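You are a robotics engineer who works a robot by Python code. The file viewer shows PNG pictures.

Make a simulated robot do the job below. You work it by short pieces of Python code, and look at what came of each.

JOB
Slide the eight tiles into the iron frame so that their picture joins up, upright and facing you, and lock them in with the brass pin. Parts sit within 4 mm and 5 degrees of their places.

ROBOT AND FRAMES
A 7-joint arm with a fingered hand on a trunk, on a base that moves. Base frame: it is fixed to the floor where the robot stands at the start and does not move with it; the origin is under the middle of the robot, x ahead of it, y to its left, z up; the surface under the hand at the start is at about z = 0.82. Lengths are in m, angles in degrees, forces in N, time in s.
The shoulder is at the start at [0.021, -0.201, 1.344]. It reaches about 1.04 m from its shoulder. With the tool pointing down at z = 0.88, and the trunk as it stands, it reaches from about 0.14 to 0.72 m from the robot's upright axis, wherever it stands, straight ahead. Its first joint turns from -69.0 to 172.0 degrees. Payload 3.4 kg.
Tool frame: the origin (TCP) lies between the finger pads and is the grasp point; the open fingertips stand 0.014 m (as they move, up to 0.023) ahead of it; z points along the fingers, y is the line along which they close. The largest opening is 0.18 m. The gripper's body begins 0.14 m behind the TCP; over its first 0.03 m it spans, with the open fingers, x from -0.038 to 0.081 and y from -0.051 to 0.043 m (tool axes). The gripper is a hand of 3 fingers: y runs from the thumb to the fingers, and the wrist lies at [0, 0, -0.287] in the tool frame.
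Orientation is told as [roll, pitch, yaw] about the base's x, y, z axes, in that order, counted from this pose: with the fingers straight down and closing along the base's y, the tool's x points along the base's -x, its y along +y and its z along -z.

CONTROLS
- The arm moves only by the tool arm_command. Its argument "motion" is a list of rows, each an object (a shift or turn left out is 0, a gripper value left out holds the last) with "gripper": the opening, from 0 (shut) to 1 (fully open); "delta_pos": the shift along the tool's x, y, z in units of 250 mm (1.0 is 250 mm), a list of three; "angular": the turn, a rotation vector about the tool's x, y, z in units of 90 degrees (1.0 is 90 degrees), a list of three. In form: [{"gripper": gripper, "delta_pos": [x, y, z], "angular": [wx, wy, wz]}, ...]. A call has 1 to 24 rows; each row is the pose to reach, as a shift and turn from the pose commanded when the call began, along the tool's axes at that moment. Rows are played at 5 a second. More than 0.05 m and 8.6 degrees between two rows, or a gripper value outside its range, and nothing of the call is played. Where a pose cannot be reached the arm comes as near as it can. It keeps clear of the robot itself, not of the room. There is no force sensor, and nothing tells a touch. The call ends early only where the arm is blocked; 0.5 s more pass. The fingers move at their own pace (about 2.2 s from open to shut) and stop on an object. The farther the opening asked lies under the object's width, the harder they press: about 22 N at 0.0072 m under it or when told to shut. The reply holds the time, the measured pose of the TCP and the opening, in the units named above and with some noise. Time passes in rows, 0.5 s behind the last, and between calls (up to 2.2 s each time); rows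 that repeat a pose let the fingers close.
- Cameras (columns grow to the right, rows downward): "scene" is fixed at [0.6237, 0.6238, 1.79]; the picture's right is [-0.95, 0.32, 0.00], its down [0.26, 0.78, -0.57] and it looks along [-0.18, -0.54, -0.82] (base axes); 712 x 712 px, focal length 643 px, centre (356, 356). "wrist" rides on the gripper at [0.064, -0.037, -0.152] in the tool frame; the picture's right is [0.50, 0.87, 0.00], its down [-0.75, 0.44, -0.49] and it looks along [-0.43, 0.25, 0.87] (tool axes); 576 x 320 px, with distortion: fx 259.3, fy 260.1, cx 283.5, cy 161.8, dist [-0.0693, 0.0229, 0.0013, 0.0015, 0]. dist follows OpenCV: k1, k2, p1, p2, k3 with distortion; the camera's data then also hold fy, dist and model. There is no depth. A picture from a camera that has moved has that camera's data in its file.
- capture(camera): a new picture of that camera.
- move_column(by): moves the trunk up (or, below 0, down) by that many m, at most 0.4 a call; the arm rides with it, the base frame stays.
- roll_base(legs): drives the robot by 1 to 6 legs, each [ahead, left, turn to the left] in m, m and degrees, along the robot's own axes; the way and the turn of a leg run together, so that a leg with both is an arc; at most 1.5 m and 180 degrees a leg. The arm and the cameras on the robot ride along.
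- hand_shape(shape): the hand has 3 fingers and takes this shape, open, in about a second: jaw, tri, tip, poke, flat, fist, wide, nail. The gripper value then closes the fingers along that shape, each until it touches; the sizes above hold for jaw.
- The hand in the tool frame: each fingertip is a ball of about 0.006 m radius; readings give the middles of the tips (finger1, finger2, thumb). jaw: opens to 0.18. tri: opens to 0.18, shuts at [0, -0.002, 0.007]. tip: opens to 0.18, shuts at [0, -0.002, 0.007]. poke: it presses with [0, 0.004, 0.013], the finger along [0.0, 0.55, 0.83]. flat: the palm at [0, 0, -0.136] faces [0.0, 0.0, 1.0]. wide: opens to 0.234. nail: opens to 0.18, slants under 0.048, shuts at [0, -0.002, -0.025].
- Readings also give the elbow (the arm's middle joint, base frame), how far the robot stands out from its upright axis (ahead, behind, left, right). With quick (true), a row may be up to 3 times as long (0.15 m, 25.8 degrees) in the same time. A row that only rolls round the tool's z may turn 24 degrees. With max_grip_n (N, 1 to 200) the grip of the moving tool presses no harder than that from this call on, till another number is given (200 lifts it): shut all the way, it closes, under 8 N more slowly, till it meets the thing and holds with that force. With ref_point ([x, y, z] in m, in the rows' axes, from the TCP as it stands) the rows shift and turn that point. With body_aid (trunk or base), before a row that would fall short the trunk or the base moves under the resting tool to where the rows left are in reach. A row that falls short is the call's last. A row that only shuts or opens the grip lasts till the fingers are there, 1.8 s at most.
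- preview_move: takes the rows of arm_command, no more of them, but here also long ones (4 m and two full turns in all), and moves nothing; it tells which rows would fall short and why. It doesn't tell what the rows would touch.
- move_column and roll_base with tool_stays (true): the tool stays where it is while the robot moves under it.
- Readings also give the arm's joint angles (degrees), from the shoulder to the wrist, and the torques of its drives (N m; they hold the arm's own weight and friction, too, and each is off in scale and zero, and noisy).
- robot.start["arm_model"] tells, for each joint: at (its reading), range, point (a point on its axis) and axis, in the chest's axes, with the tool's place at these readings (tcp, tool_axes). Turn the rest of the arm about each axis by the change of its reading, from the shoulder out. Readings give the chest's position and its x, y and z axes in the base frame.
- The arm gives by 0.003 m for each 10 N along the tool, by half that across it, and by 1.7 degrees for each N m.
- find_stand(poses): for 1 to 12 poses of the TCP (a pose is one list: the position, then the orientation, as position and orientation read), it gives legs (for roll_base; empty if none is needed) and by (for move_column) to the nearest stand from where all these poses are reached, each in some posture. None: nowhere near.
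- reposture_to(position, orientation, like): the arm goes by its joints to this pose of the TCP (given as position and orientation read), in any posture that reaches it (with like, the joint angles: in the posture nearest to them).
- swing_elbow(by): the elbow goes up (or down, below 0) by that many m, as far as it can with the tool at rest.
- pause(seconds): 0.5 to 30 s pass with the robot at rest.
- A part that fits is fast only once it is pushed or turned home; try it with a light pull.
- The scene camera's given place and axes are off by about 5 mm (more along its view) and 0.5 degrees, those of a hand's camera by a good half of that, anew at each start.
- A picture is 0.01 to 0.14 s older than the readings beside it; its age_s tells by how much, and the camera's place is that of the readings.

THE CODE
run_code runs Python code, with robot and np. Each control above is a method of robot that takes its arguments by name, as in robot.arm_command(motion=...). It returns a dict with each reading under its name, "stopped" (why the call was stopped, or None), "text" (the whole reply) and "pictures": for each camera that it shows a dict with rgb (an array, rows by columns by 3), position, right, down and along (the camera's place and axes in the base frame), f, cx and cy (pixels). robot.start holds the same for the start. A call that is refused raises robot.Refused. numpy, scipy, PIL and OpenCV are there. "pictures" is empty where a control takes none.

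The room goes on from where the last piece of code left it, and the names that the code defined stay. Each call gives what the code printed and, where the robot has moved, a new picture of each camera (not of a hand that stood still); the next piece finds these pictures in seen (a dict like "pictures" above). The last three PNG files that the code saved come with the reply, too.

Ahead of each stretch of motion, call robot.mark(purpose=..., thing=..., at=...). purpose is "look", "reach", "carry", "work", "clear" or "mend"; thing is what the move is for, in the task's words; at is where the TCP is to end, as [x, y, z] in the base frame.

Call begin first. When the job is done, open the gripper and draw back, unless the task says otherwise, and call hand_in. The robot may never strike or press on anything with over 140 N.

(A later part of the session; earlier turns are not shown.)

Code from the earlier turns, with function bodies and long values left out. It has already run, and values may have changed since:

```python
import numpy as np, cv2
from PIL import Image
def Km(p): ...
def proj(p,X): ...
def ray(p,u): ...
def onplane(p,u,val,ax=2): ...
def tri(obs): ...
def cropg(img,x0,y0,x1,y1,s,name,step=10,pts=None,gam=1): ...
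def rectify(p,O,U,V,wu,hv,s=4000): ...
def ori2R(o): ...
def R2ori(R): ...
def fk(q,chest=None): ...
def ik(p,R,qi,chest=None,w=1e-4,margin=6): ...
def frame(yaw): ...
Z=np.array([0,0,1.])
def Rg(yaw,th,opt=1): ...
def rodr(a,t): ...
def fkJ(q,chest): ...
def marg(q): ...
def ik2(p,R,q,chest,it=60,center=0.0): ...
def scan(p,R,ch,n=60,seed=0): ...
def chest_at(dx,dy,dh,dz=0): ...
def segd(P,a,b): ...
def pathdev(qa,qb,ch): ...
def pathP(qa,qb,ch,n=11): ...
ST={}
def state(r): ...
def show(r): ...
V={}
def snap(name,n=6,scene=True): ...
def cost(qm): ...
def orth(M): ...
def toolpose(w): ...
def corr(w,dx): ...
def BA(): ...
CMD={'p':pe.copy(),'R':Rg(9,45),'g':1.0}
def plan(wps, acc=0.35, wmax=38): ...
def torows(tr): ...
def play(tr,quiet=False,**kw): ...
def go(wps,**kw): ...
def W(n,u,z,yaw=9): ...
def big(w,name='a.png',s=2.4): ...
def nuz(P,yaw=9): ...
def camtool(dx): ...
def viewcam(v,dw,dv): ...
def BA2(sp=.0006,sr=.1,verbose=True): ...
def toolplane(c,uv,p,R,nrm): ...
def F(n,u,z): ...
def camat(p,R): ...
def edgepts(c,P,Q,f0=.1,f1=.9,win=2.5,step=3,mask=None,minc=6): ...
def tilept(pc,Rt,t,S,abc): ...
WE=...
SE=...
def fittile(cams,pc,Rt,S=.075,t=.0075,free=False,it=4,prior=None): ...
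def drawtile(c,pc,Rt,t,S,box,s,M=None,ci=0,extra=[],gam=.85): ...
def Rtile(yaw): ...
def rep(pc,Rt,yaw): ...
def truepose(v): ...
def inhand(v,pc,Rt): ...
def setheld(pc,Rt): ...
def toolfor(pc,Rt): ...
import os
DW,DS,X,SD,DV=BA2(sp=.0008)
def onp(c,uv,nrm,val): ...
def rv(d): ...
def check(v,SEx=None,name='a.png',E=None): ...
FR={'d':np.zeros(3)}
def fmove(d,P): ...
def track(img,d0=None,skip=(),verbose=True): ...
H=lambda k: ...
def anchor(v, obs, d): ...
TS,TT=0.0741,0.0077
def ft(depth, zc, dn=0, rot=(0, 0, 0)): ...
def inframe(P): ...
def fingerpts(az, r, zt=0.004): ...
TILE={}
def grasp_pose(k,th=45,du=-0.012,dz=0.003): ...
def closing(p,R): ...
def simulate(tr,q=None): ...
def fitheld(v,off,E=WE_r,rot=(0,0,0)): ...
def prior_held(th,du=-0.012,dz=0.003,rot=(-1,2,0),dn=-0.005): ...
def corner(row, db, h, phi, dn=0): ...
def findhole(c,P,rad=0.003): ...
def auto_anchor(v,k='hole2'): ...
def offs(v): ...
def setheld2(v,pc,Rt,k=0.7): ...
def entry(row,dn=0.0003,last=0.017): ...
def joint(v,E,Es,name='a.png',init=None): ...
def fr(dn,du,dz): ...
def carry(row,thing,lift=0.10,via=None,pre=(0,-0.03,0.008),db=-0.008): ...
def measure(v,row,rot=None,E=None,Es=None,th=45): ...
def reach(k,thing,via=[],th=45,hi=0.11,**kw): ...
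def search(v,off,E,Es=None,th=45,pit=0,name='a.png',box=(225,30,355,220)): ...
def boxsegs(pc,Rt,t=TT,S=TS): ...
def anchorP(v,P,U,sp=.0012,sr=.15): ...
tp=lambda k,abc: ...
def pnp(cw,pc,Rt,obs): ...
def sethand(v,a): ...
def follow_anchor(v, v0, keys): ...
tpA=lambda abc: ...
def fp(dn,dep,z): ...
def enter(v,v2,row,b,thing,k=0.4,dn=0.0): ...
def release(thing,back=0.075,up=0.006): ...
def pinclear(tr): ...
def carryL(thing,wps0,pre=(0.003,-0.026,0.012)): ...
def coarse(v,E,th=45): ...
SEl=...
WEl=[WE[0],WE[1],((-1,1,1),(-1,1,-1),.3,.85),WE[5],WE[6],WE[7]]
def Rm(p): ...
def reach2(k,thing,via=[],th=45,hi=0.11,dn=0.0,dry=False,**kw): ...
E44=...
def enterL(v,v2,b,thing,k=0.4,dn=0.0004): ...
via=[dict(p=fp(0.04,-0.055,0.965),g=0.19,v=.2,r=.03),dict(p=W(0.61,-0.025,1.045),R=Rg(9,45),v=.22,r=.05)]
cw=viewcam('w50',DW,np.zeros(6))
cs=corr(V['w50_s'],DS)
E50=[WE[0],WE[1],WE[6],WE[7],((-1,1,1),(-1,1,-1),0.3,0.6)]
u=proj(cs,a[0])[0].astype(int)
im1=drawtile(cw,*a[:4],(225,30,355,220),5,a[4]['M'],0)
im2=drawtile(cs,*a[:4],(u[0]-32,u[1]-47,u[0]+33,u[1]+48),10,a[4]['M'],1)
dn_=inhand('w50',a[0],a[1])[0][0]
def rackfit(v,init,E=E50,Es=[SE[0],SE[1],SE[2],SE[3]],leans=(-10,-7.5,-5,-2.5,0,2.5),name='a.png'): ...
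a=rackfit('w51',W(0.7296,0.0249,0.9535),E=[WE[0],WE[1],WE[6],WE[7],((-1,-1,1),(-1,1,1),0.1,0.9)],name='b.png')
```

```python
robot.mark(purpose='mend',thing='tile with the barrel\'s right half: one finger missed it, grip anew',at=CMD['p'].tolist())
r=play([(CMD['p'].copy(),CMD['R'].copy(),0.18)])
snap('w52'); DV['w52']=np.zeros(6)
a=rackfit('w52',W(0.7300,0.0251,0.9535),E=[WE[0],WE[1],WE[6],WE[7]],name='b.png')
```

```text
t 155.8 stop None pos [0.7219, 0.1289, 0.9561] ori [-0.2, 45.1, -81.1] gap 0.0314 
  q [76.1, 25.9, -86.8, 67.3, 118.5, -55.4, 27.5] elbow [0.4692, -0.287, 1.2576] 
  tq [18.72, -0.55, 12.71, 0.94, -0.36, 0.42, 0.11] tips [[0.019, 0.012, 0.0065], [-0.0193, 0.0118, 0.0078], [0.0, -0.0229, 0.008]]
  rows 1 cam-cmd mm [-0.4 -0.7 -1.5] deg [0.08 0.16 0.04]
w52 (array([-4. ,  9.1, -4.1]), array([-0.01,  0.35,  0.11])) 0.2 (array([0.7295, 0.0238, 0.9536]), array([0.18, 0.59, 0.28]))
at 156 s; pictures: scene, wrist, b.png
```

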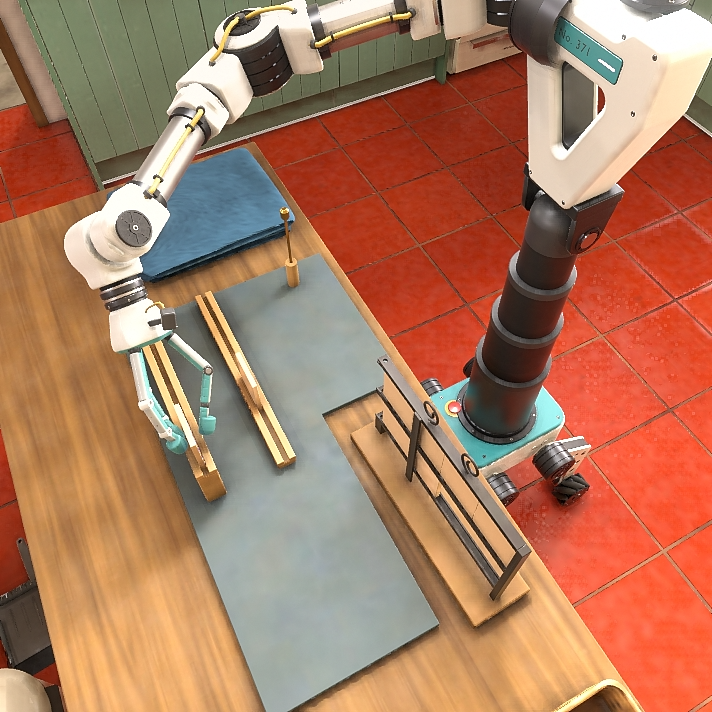

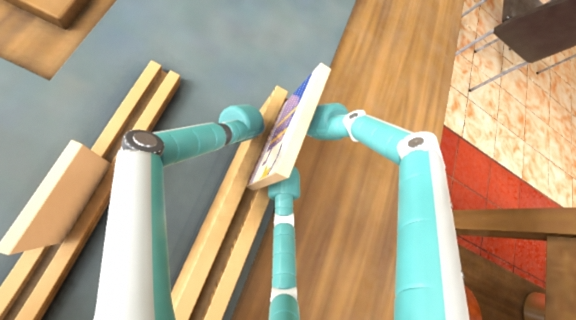

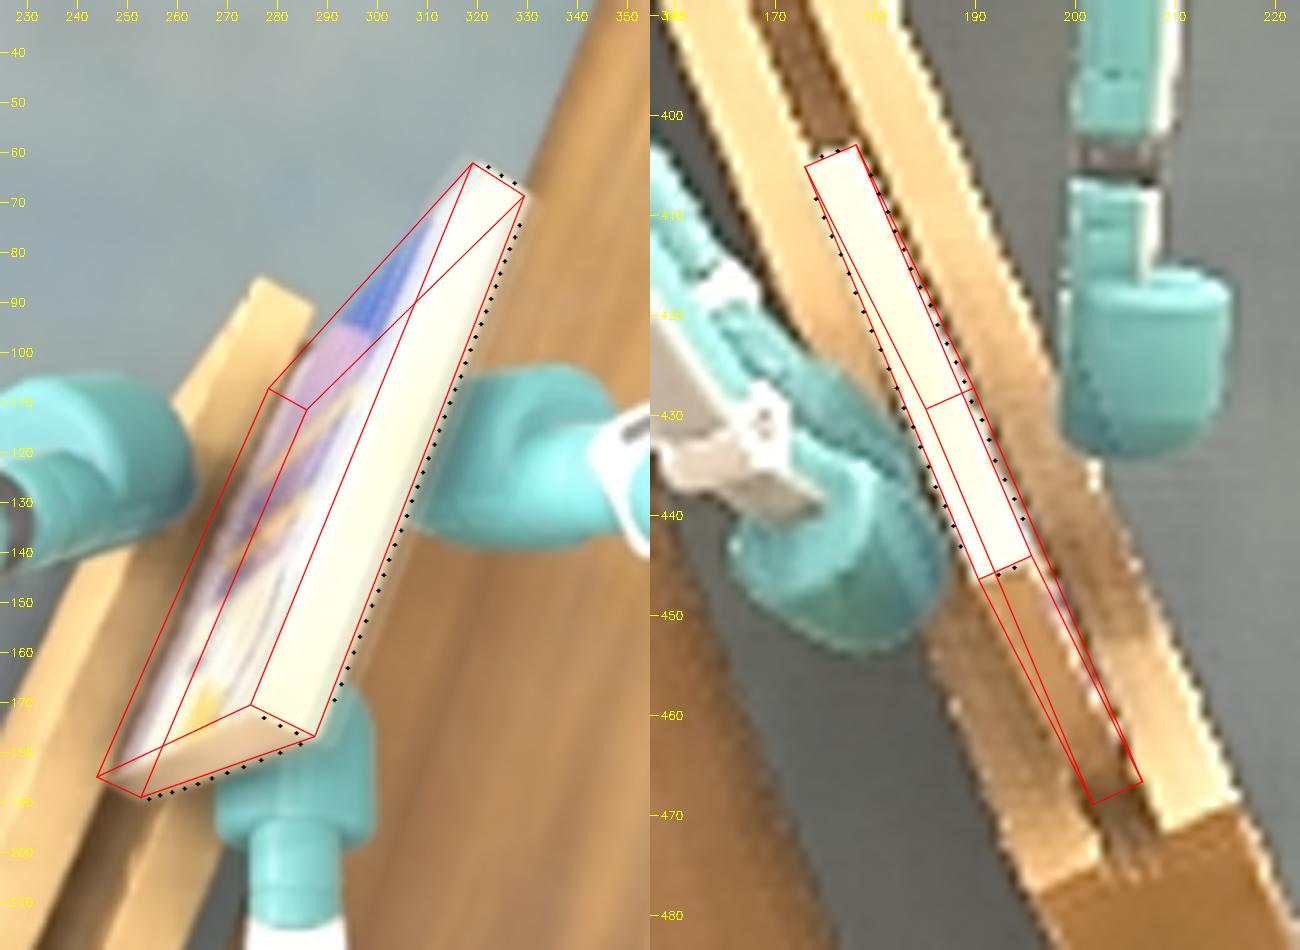

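```python
pg=CMD['p']+W(-0.0013,0,0); R=CMD['R'].copy()
r=play([(pg,R,0.18),(pg,R,0.18),(pg,R,0.0),(pg,R,0.0)])
snap('w53'); DV['w53']=np.zeros(6)
a=rackfit('w53',W(0.7295,0.0240,0.9535),E=[WE[0],WE[1],WE[6],WE[7]],name='b.png')
```

```text
t 158.8 stop None pos [0.7208, 0.1289, 0.9565] ori [-0.2, 45.1, -81.1] gap 0.008 
  q [76.1, 26.0, -86.9, 67.7, 118.4, -55.2, 27.8] elbow [0.4697, -0.292, 1.2558] 
  tq [19.67, 0.33, 13.47, 1.12, -0.21, 0.53, 0.1] tips [[0.003, 0.0065, 0.006], [-0.004, 0.0061, 0.006], [0.0002, -0.0089, 0.0063]]
  rows 4 cam-cmd mm [-0.2 -0.5 -1.1] deg [0.08 0.16 0.04]
w53 (array([-2.8,  7.2, -2.6]), array([ 0.4 , -0.62,  0.44])) 0.19 (array([0.7304, 0.0234, 0.9553]), array([ 0.52, -0.52,  0.61]))
at 159 s; pictures: scene, wrist, b.png
```

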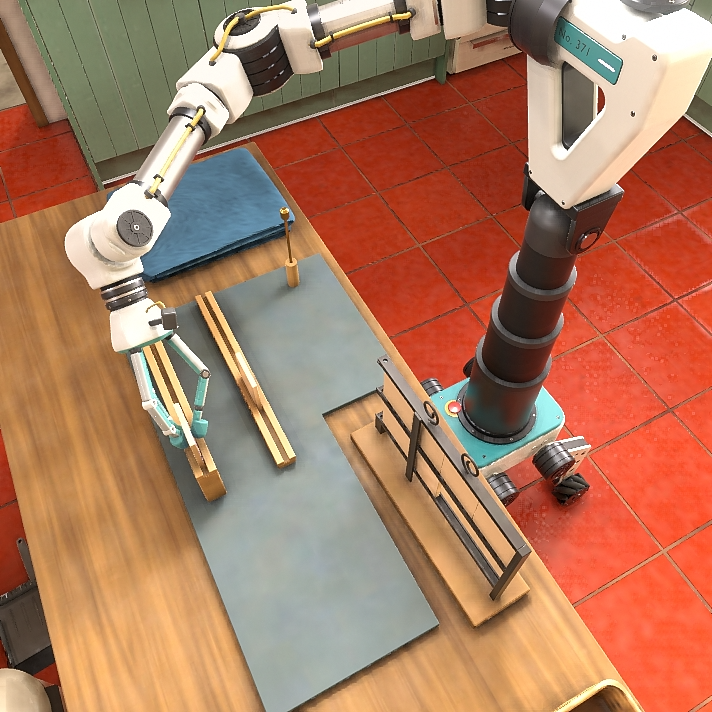

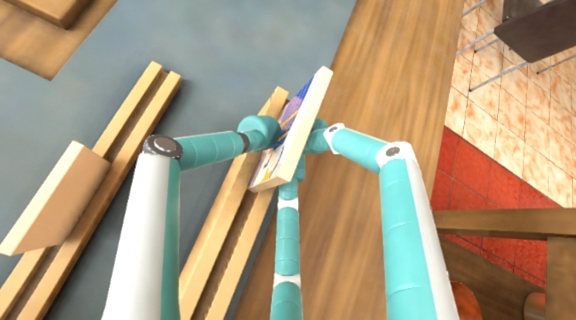

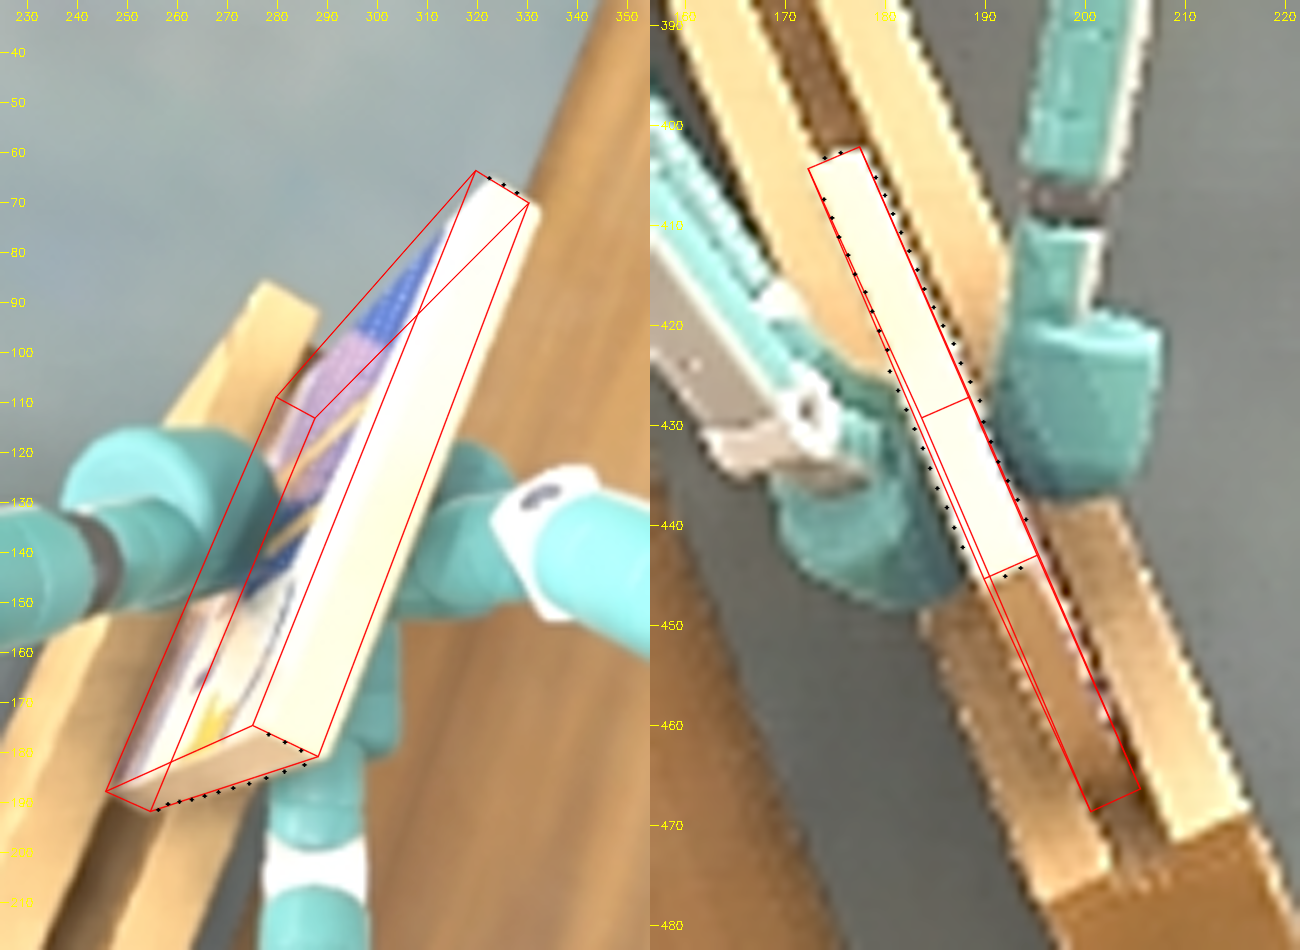

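```python
prior_held(45,du=-0.008,dz=0.004,rot=(0,1,0),dn=-0.003)
p0=CMD['p'].copy()
wps0=[dict(p=p0+Z*0.012,v=.06),dict(p=p0+Z*0.055+W(-0.003,0,0),v=.16,r=.025),dict(p=W(0.57,-0.015,1.0),v=.22,r=.05)]
r=carryL('tile with the barrel\'s right half',wps0)
b=measure('w54','L',E=WEl,Es=SEl+[SE[6]])
```

```text
rows 16 pin to hand/wrist/forearm [0.107 0.108 0.104]
t 163.3 stop None pos [0.4405, 0.0941, 0.9185] ori [1.4, 50.0, -77.7] gap 0.0079 
  q [70.8, 51.5, -107.0, 125.9, 78.1, -24.0, 65.9] elbow [0.3958, -0.4445, 1.2458] 
  tq [11.39, 1.83, 12.32, 2.47, -0.94, 1.26, 0.16] tips [[0.003, 0.0051, 0.0058], [-0.0047, 0.005, 0.0058], [0.0003, -0.0105, 0.0065]]
  rows 16 cam-cmd mm [-1.1 -0.8  0.3] deg [-0.01  0.1   0.  ]
frame [1.26 5.79 0.23]
hole [340.3  36.7] 3.13
w54 anchor [-0.6  0.   0. ] [-0. -0.]
w54 wrist (array([-2.6,  6.4, -1.8]), array([ 0.15,  1.2 , -1.4 ])) 0.12 
   joint (array([-2.4,  6.6, -2.2]), array([ 0.26,  1.08, -1.3 ])) rot [ 5.31  0.26 -1.33] 0.11 [0.14 0.12]
   (dn,depth,z) lead top/bot, centre [[1.1, -17.3, 957.1], [0.8, -10.4, 883.3], [0.1, -50.7, 916.8]] tool-cmd (array([-0.5, -1.2,  0.2]), array([ 0.03,  0.12, -0.02]))
at 163 s; pictures: scene, wrist, a.png
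```

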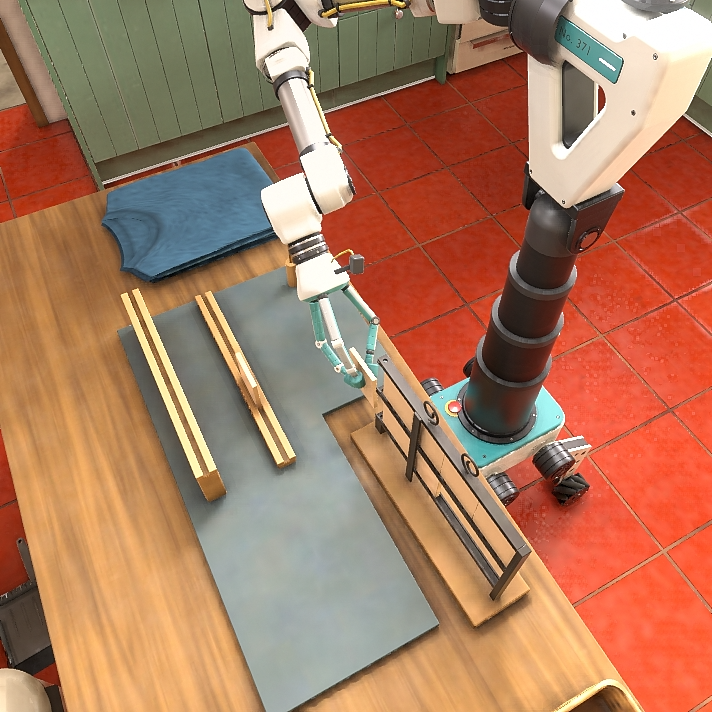

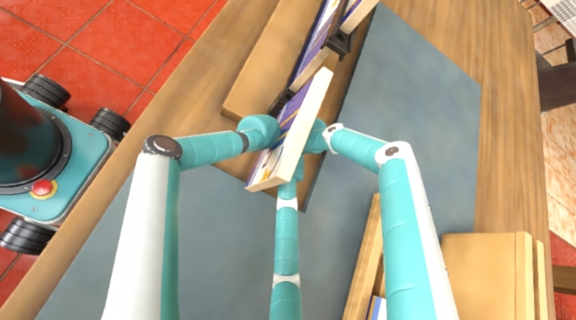

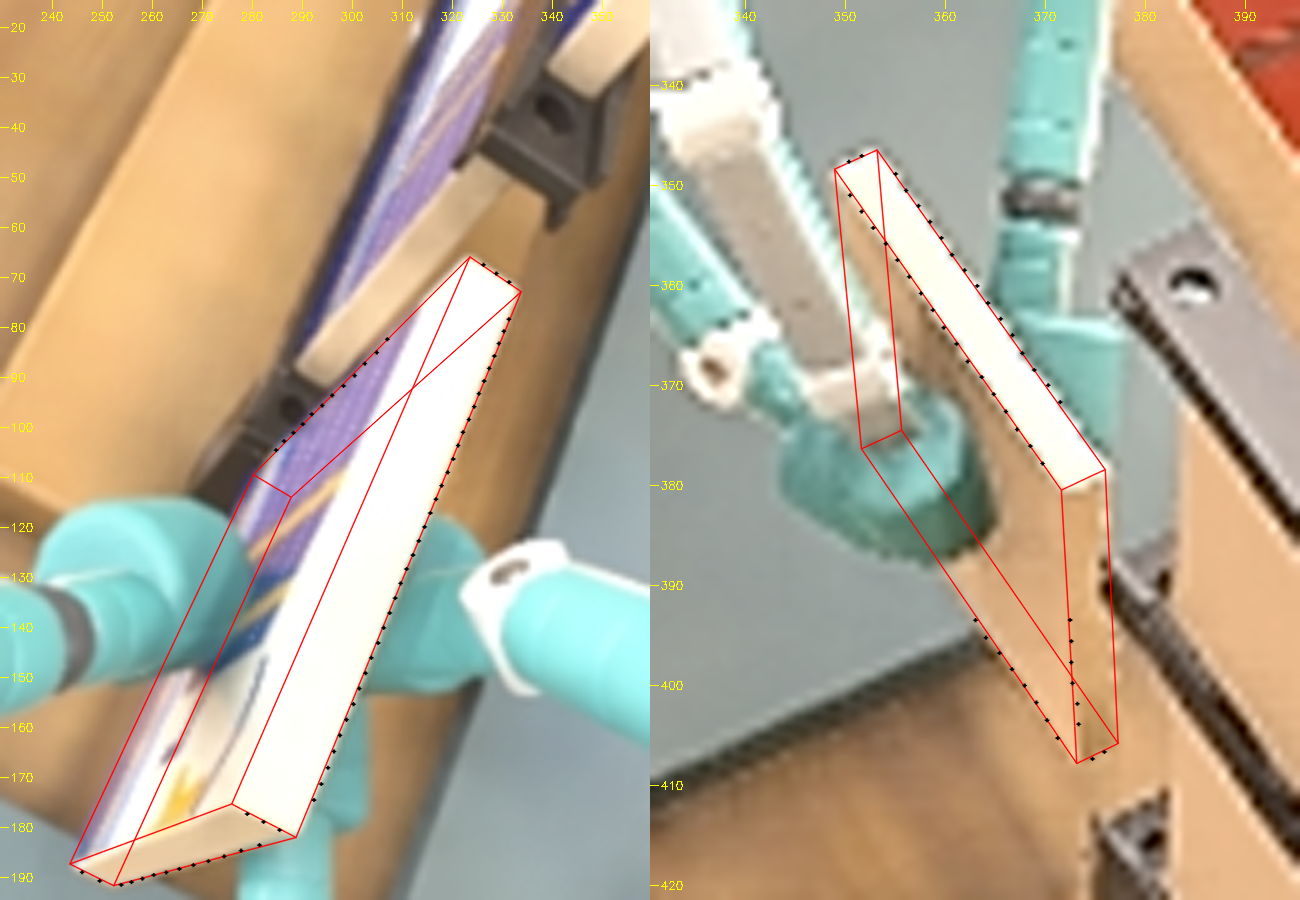

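```python
bb=enterL('w54','w55',b,'tile with the barrel\'s right half',dn=0.0004)
```

```text
rows 11 cam-cmd mm [-0.5 -1.2 -0.5] deg [ 0.01  0.06 -0.05]
frame moved mm [1.3 5.9] deg 0.23 res {2: [0.1, 0.1], 3: [-0.1, -0.2], 4: [0.0, -0.0], 5: [0.0, 0.1], 6: [0.0, -0.0], 7: [-0.0, 0.0], 9: [-0.0, 0.0], 10: [-0.0, 0.0]}
hole [330.4  71.8] 4.78
w55 anchor [-0.4 -0.6 -0.7] [-0.1  0. ]
[[0.003, 0.0051, 0.0058], [-0.0043, 0.0038, 0.006], [0.0003, -0.0105, 0.0065]] 0.0081
w55 wrist (array([-3.6,  6.1, -0.5]), array([ 0.82,  1.56, -1.11])) 0.12 
   joint (array([-3.2,  6.3, -1.2]), array([ 0.81,  1.48, -1.16])) rot [2.11 0.29 0.04] 0.15 [0.14 0.19]
   (dn,depth,z) lead top/bot, centre [[-0.3, 14.4, 955.6], [-0.6, 17.1, 881.5], [-0.4, -21.3, 917.2]] tool-cmd (array([-0.1, -0.5, -0.3]), array([ 0.09,  0.02, -0.13]))
at 166 s; pictures: scene, wrist, a.png
```

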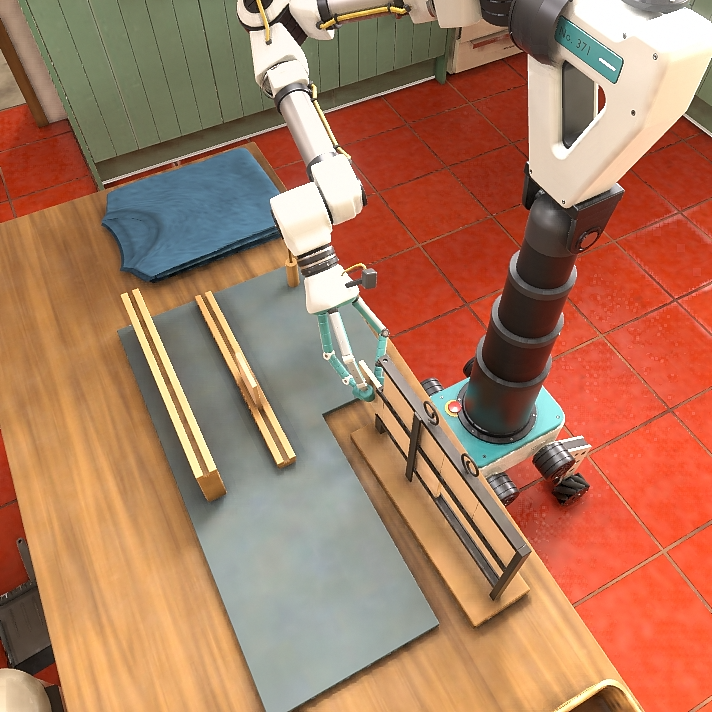

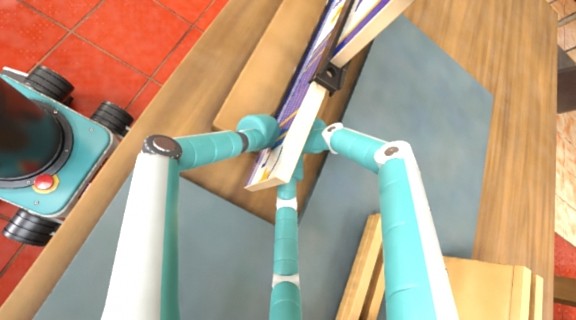

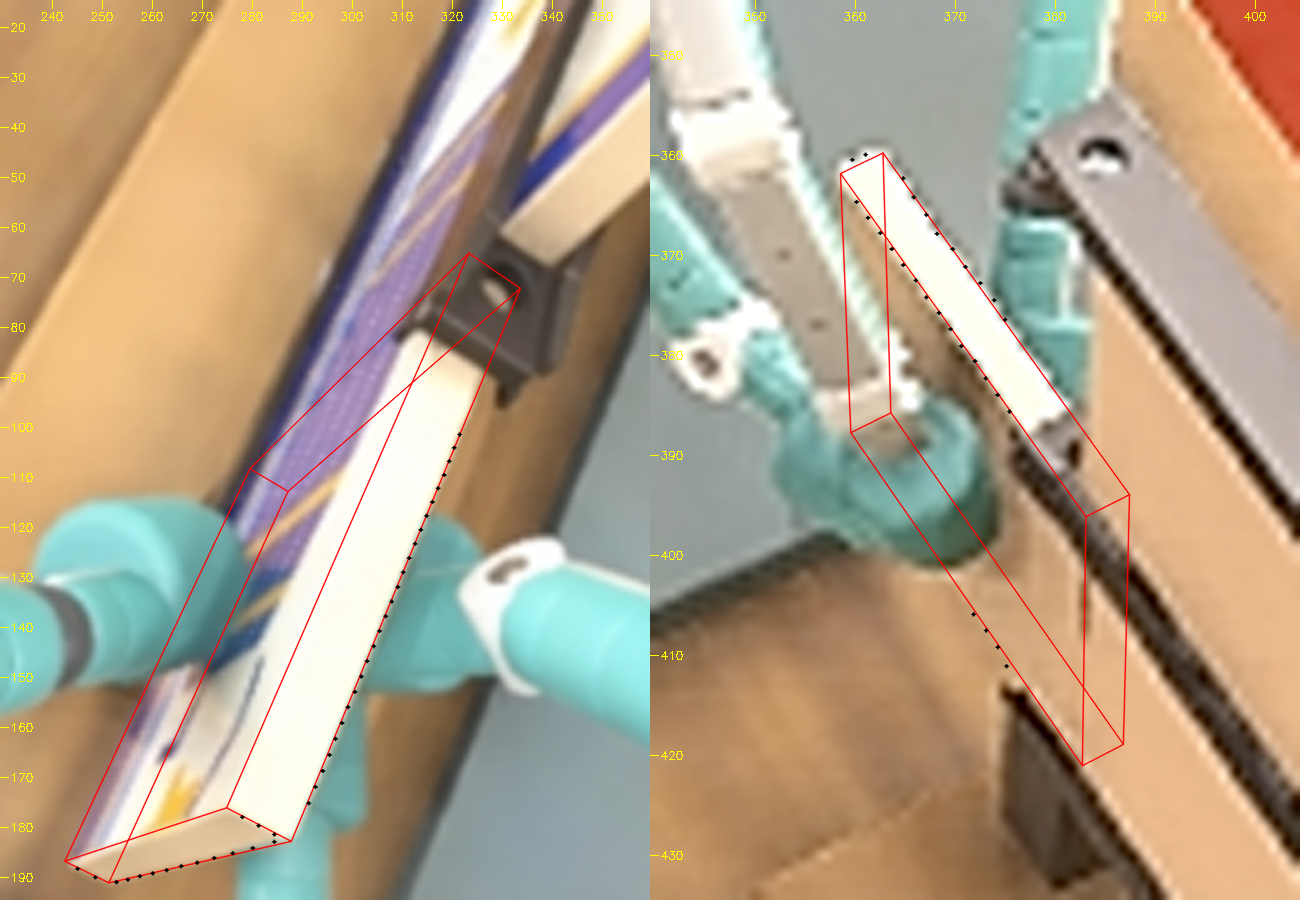

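```python
wps=[]
for db,h,phi,v in [(0.03,0.0005,0.1,.04),(0.089,0.0005,0,.06)]:
    p,R=toolfor(*corner('L',db,h,phi,0.0006)); wps.append(dict(p=p,R=R,v=v))
go(wps,quiet=True); snap('w56'); d=track(V['w56_s']['rgb'],skip=(0,1,8))
print(inframe(CMD['p']),ST['r']['fingertips'],ST['r']['finger_gap'])
assert np.abs(d[:2]-FR['d'][:2]).max()<0.001
r=release('tile with the barrel\'s right half',back=0.078)
snap('w57'); d=track(V['w57_s']['rgb'],skip=(0,1,8))
via=[dict(p=fp(0.04,-0.07,0.965),g=0.19,v=.2,r=.03)]
reach2('F3','x',via,th=45,du=-0.011,dz=0.004,hi=0.095,dn=-0.001,dry=True)
```

```text
rows 8 cam-cmd mm [-0.9  0.8  0.4] deg [ 0.3   0.14 -0.09]
frame moved mm [1.3 5.8] deg 0.23 res {2: [-0.0, 0.0], 3: [0.0, -0.2], 4: [0.0, -0.0], 5: [0.0, 0.2], 6: [0.0, -0.0], 7: [-0.0, 0.0], 9: [-0.0, 0.0], 10: [-0.0, -0.0]}
[[  3.2  46.1 919.9]] [[0.0036, 0.0035, 0.0062], [-0.0043, 0.0038, 0.006], [0.0003, -0.0105, 0.0065]] 0.0082
  rows 1 cam-cmd mm [-1.2  1.1  0.7] deg [0.44 0.39 0.02]
gap 0.0332
  rows 5 cam-cmd mm [-0.4  1.6  0.9] deg [ 0.38  0.23 -0.12]
frame moved mm [1.3 5.8] deg 0.23 res {2: [0.1, 0.2], 3: [-0.0, -0.2], 4: [-0.0, -0.0], 5: [-0.0, 0.1], 6: [-0.0, -0.0], 7: [-0.0, -0.0], 9: [-0.0, -0.0], 10: [-0.0, -0.0]}
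rows 14 pin [0.162 0.162 0.143]
[0.453 0.046 0.93 ] 45 0.17 [  73.   48. -106.  126.   73.  -31.   74.]
[0.464 0.035 0.941] 45 0.18 [  75.   49. -105.  126.   79.  -31.   70.]
[0.484 0.017 0.958] 45 0.19 [  79.   50. -104.  125.   88.  -33.   63.]
[ 0.51  -0.011  0.968] 45 0.19 [  81.   52. -103.  121.   99.  -35.   54.]
[ 0.539 -0.042  0.971] 45 0.19 [  81.   54. -100.  116.  107.  -39.   45.]
[ 0.567 -0.072  0.974] 45 0.19 [ 80.  55. -97. 110. 113. -43.  38.]
[ 0.592 -0.1    0.977] 45 0.19 [ 80.  55. -95. 104. 118. -47.  32.]
[ 0.609 -0.115  0.97 ] 45 0.19 [ 79.  54. -94.  99. 120. -49.  29.]
[ 0.613 -0.11   0.95 ] 45 0.19 [ 77.  52. -94.  97. 120. -48.  28.]
[ 0.613 -0.102  0.931] 45 0.19 [ 76.  51. -95.  96. 119. -46.  27.]
[ 0.613 -0.093  0.912] 45 0.19 [ 74.  49. -95.  95. 119. -45.  26.]
[ 0.613 -0.088  0.899] 45 0.19 [ 73.  48. -96.  94. 119. -44.  26.]
[ 0.613 -0.085  0.89 ] 45 0.18 [ 72.  47. -96.  93. 119. -43.  25.]
[ 0.613 -0.082  0.885] 45 0.17 [ 72.  47. -96.  92. 118. -43.  25.]
every row is in reach
fingertips at the last pose, as now bent (base frame): [[0.626, 0.034, 0.893], [0.63, 0.008, 0.867], [0.596, 0.016, 0.88]]
at 171 s; pictures: scene, wrist
```

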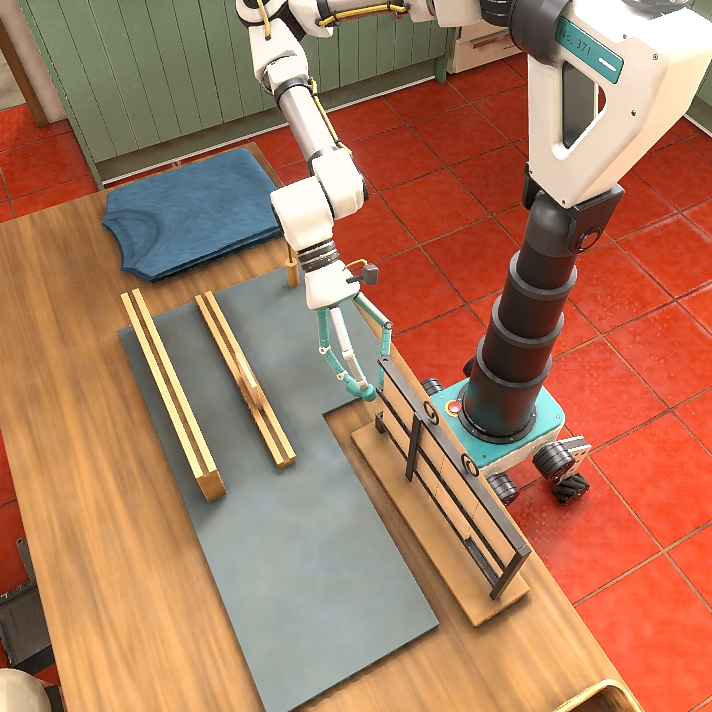

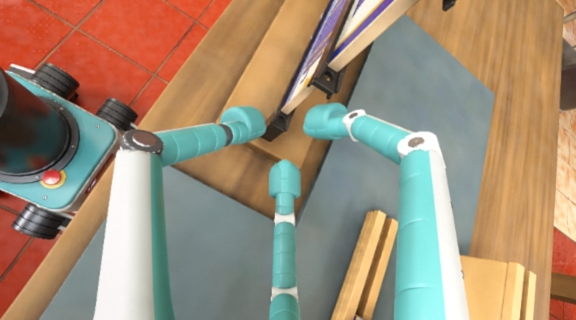

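```python
r=reach2('F3','tile with the right grapes',via,th=45,du=-0.011,dz=0.004,hi=0.095,dn=-0.001)
snap('w58'); DV['w58']=np.zeros(6)
a=rackfit('w58',W(*TILE['F3']),E=[WE[0],WE[1],WE[6],WE[7]],leans=(-2,0,2),name='b.png')
```

```text
rows 14 pin [0.162 0.162 0.143]
t 173.7 stop None pos [0.6178, 0.0133, 0.8842] ori [-0.4, 44.8, -81.0] gap 0.0307 
  q [71.3, 46.8, -94.9, 93.4, 116.5, -43.0, 26.8] elbow [0.4116, -0.4166, 1.2507] 
  tq [14.87, 2.04, 13.31, 0.93, -0.4, 0.55, 0.16] tips [[0.018, 0.0101, 0.0069], [-0.018, 0.0111, 0.0072], [0.0001, -0.0222, 0.0063]]
  rows 14 cam-cmd mm [-0.3 -1.1 -0.6] deg [-0.24  0.25  0.28]
w58 (array([ 1.1, 15.8, -7. ]), array([ 4.27, -4.  ,  0.84])) 0.16 (array([ 0.612 , -0.0683,  0.8782]), array([ 4.19, -3.71,  0.95]))
at 174 s; pictures: scene, wrist, b.png
```

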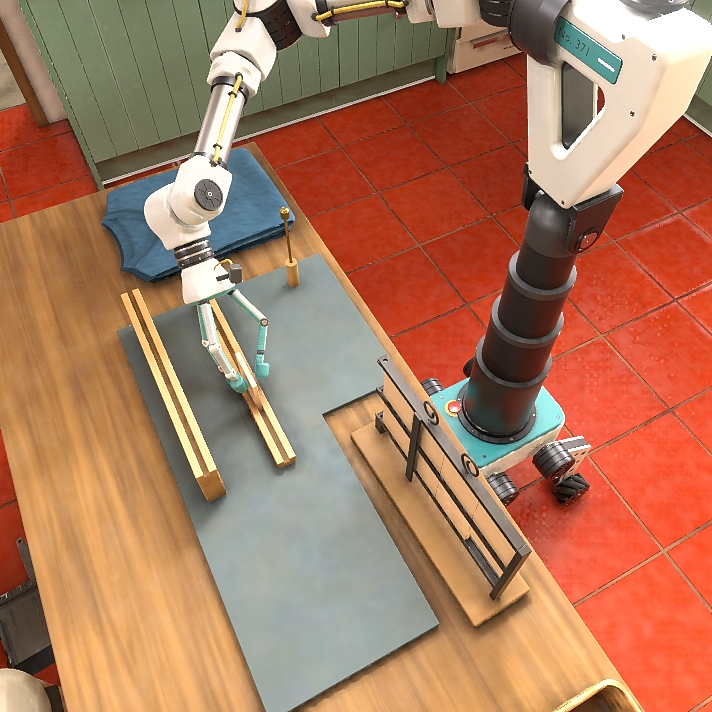

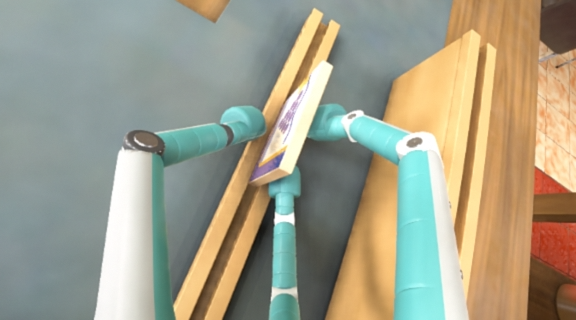

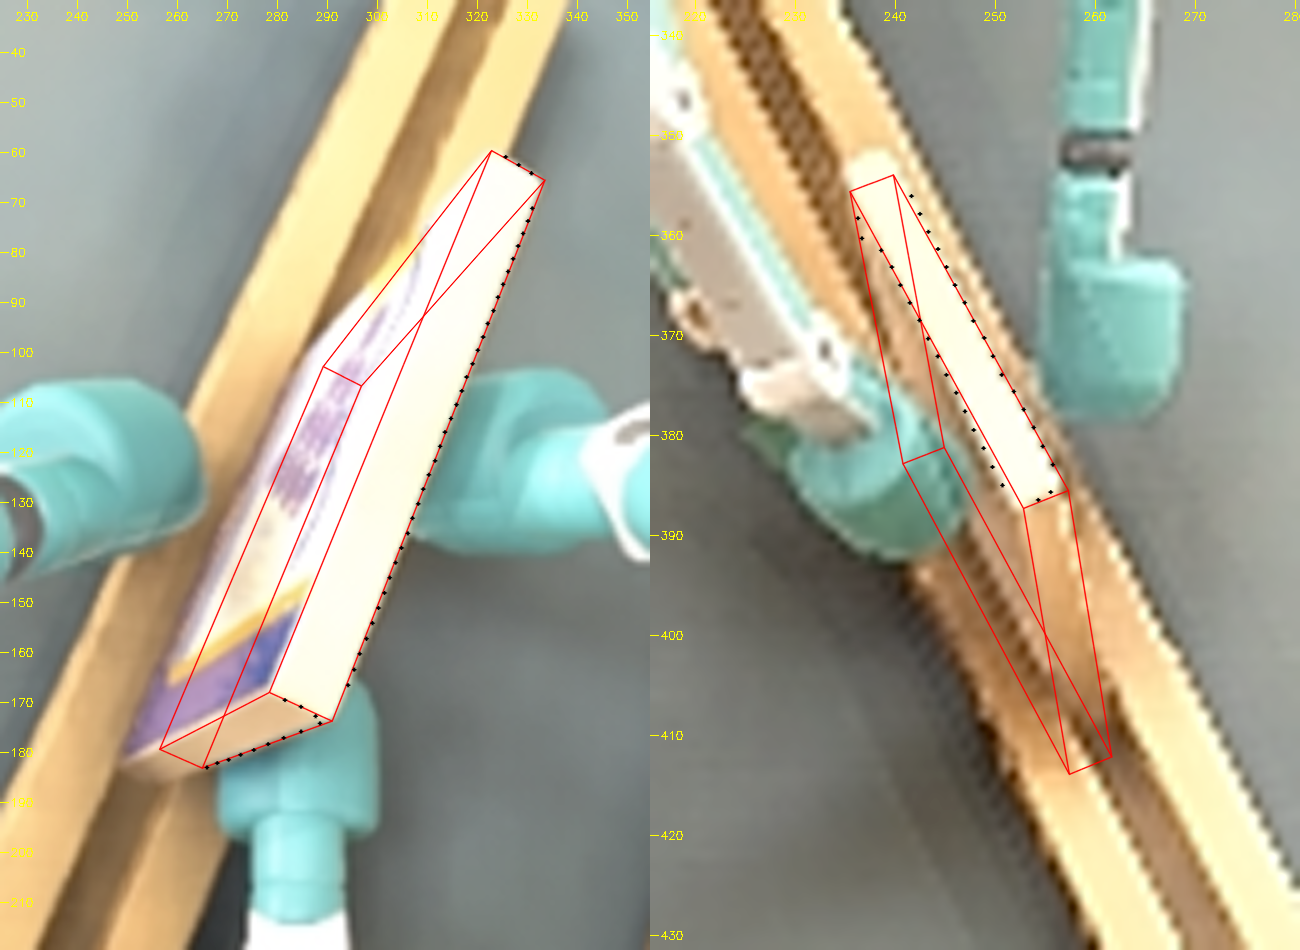

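```python
pg=CMD['p'].copy(); R=CMD['R'].copy()
r=play([(pg,R,0.0),(pg,R,0.0)])
```

```text
t 175.9 stop None pos [0.6178, 0.0133, 0.8842] ori [-0.3, 44.8, -81.0] gap 0.0078 
  q [71.3, 46.8, -94.9, 93.5, 116.5, -43.0, 26.9] elbow [0.4116, -0.4166, 1.2507] 
  tq [15.51, 3.17, 14.75, 0.96, -0.13, 0.49, 0.04] tips [[0.0041, 0.0041, 0.0063], [-0.0048, 0.0054, 0.0049], [0.0001, -0.0089, 0.0058]]
  rows 2 cam-cmd mm [-0.3 -1.1 -0.6] deg [-0.23  0.18  0.21]
at 176 s; pictures: scene, wrist
```

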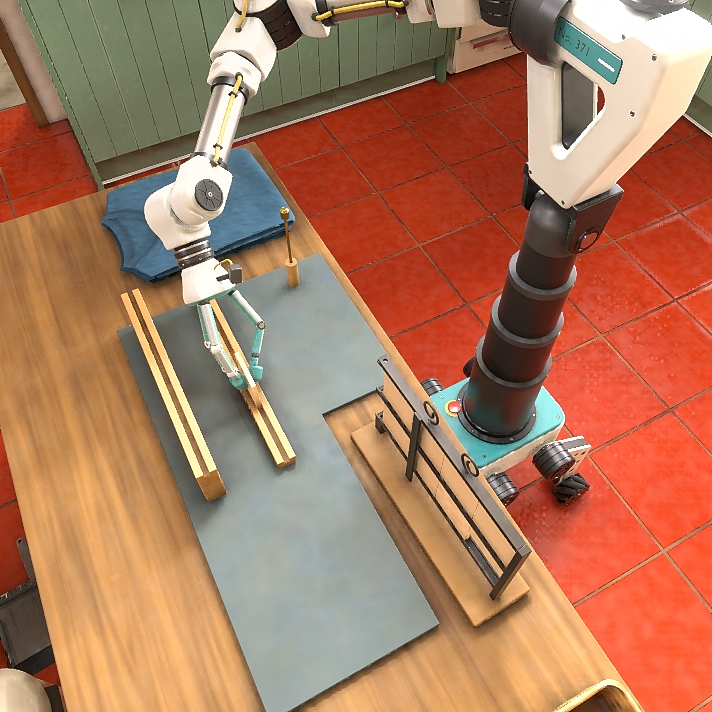

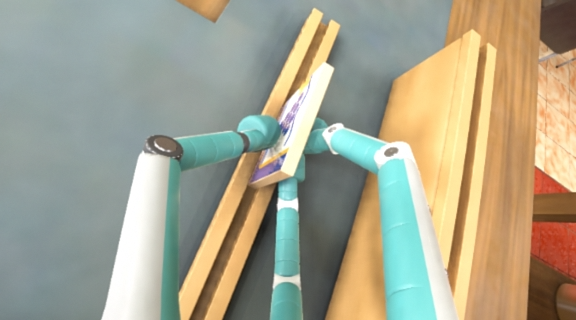

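```python
prior_held(45,du=-0.010,dz=0.004,rot=(0,1,0),dn=-0.003)
p0=CMD['p'].copy()
wps0=[dict(p=p0+Z*0.012,v=.06),dict(p=p0+Z*0.055+W(-0.004,0.003,0),v=.16,r=.025),dict(p=W(0.52,-0.035,0.94),v=.2,r=.04)]
r=carryL('tile with the right grapes',wps0)
b=measure('w59','L',E=WEl,Es=SEl+[SE[6]])
```

```text
rows 13 pin to hand/wrist/forearm [0.104 0.106 0.104]
t 179.0 stop None pos [0.4424, 0.0926, 0.9196] ori [1.3, 50.2, -77.5] gap 0.0083 
  q [71.2, 51.5, -107.3, 125.5, 80.0, -23.7, 64.1] elbow [0.3936, -0.4463, 1.2493] 
  tq [11.21, 1.91, 12.55, 2.54, -0.91, 1.21, 0.15] tips [[0.0039, 0.0036, 0.0052], [-0.0038, 0.0032, 0.0046], [-0.0001, -0.0114, 0.0072]]
  rows 13 cam-cmd mm [ 0.3 -0.4  1.6] deg [0.17 0.2  0.26]
frame [1.27 5.83 0.24]
hole [339.1  36.6] 3.41
w59 anchor [ 0.2 -0.4 -0.6] [-0.   0.1]
w59 wrist (array([-4.7,  9.9, -2.1]), array([0.47, 0.25, 0.24])) 0.12 
   joint (array([-4.6, 10.1, -2.5]), array([0.55, 0.18, 0.32])) rot [ 5.7  -0.63  0.46] 0.16 [0.22 0.12]
   (dn,depth,z) lead top/bot, centre [[-2.4, -15.1, 958.5], [-1.6, -7.7, 884.8], [-1.7, -48.2, 917.9]] tool-cmd (array([ 0. , -0.1,  1.5]), array([0.15, 0.2 , 0.19]))
at 179 s; pictures: scene, wrist, a.png
```

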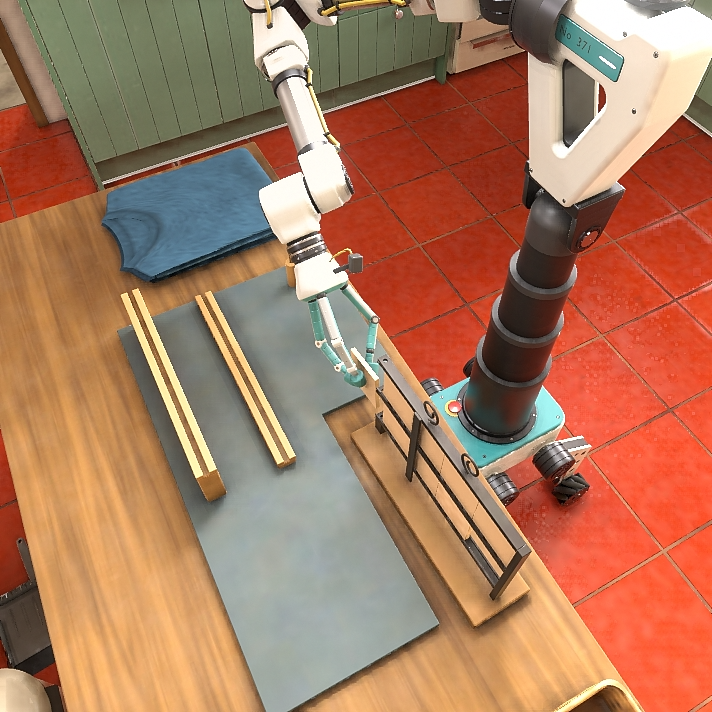

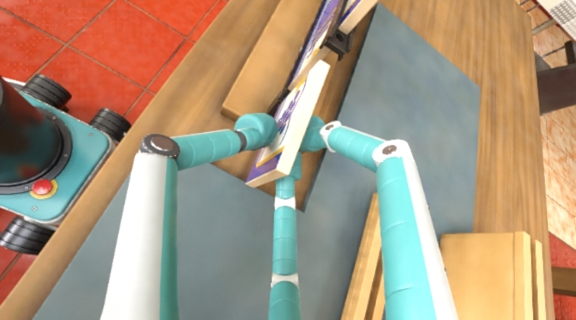

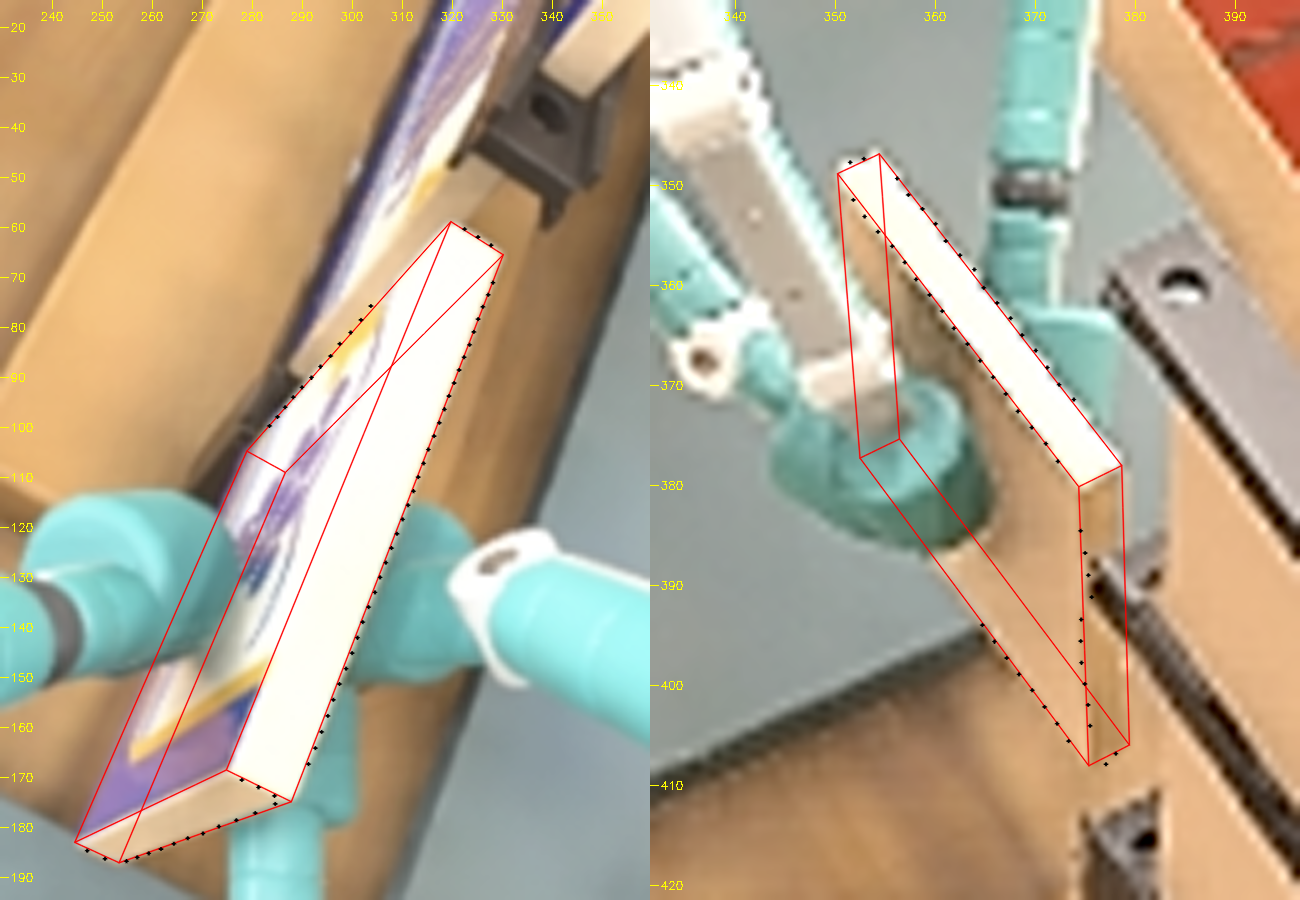

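```python
bb=enterL('w59','w60',b,'tile with the right grapes',dn=0.0005)
```

```text
rows 10 cam-cmd mm [ 0.6 -1.4  1. ] deg [0.17 0.21 0.04]
frame moved mm [1.2 5.8] deg 0.22 res {2: [-0.0, 0.0], 3: [0.0, -0.2], 4: [0.0, -0.0], 5: [0.0, 0.2], 6: [0.0, -0.0], 7: [-0.0, 0.0], 9: [-0.0, 0.0], 10: [-0.0, -0.0]}
hole [325.2  64.5] 4.89
w60 anchor [-0.8  0.6  0.5] [-0.  -0.1]
[[0.004, 0.0025, 0.0057], [-0.0035, 0.0014, 0.005], [-0.0001, -0.0114, 0.0072]] 0.0086
w60 wrist (array([-6.2,  9.2,  0.2]), array([0.28, 0.96, 0.11])) 0.12 
   joint (array([-5. , 10.2, -4. ]), array([-0.01,  0.97, -0.16])) rot [ 1.03  0.74 -0.61] 0.13 [0.21 0.17]
   (dn,depth,z) lead top/bot, centre [[0.8, 14.0, 954.9], [-0.1, 15.3, 880.8], [-0.0, -22.4, 917.2]] tool-cmd (array([-0.1, -1.6,  2.8]), array([0.24, 0.14, 0.01]))
at 182 s; pictures: scene, wrist, a.png
```

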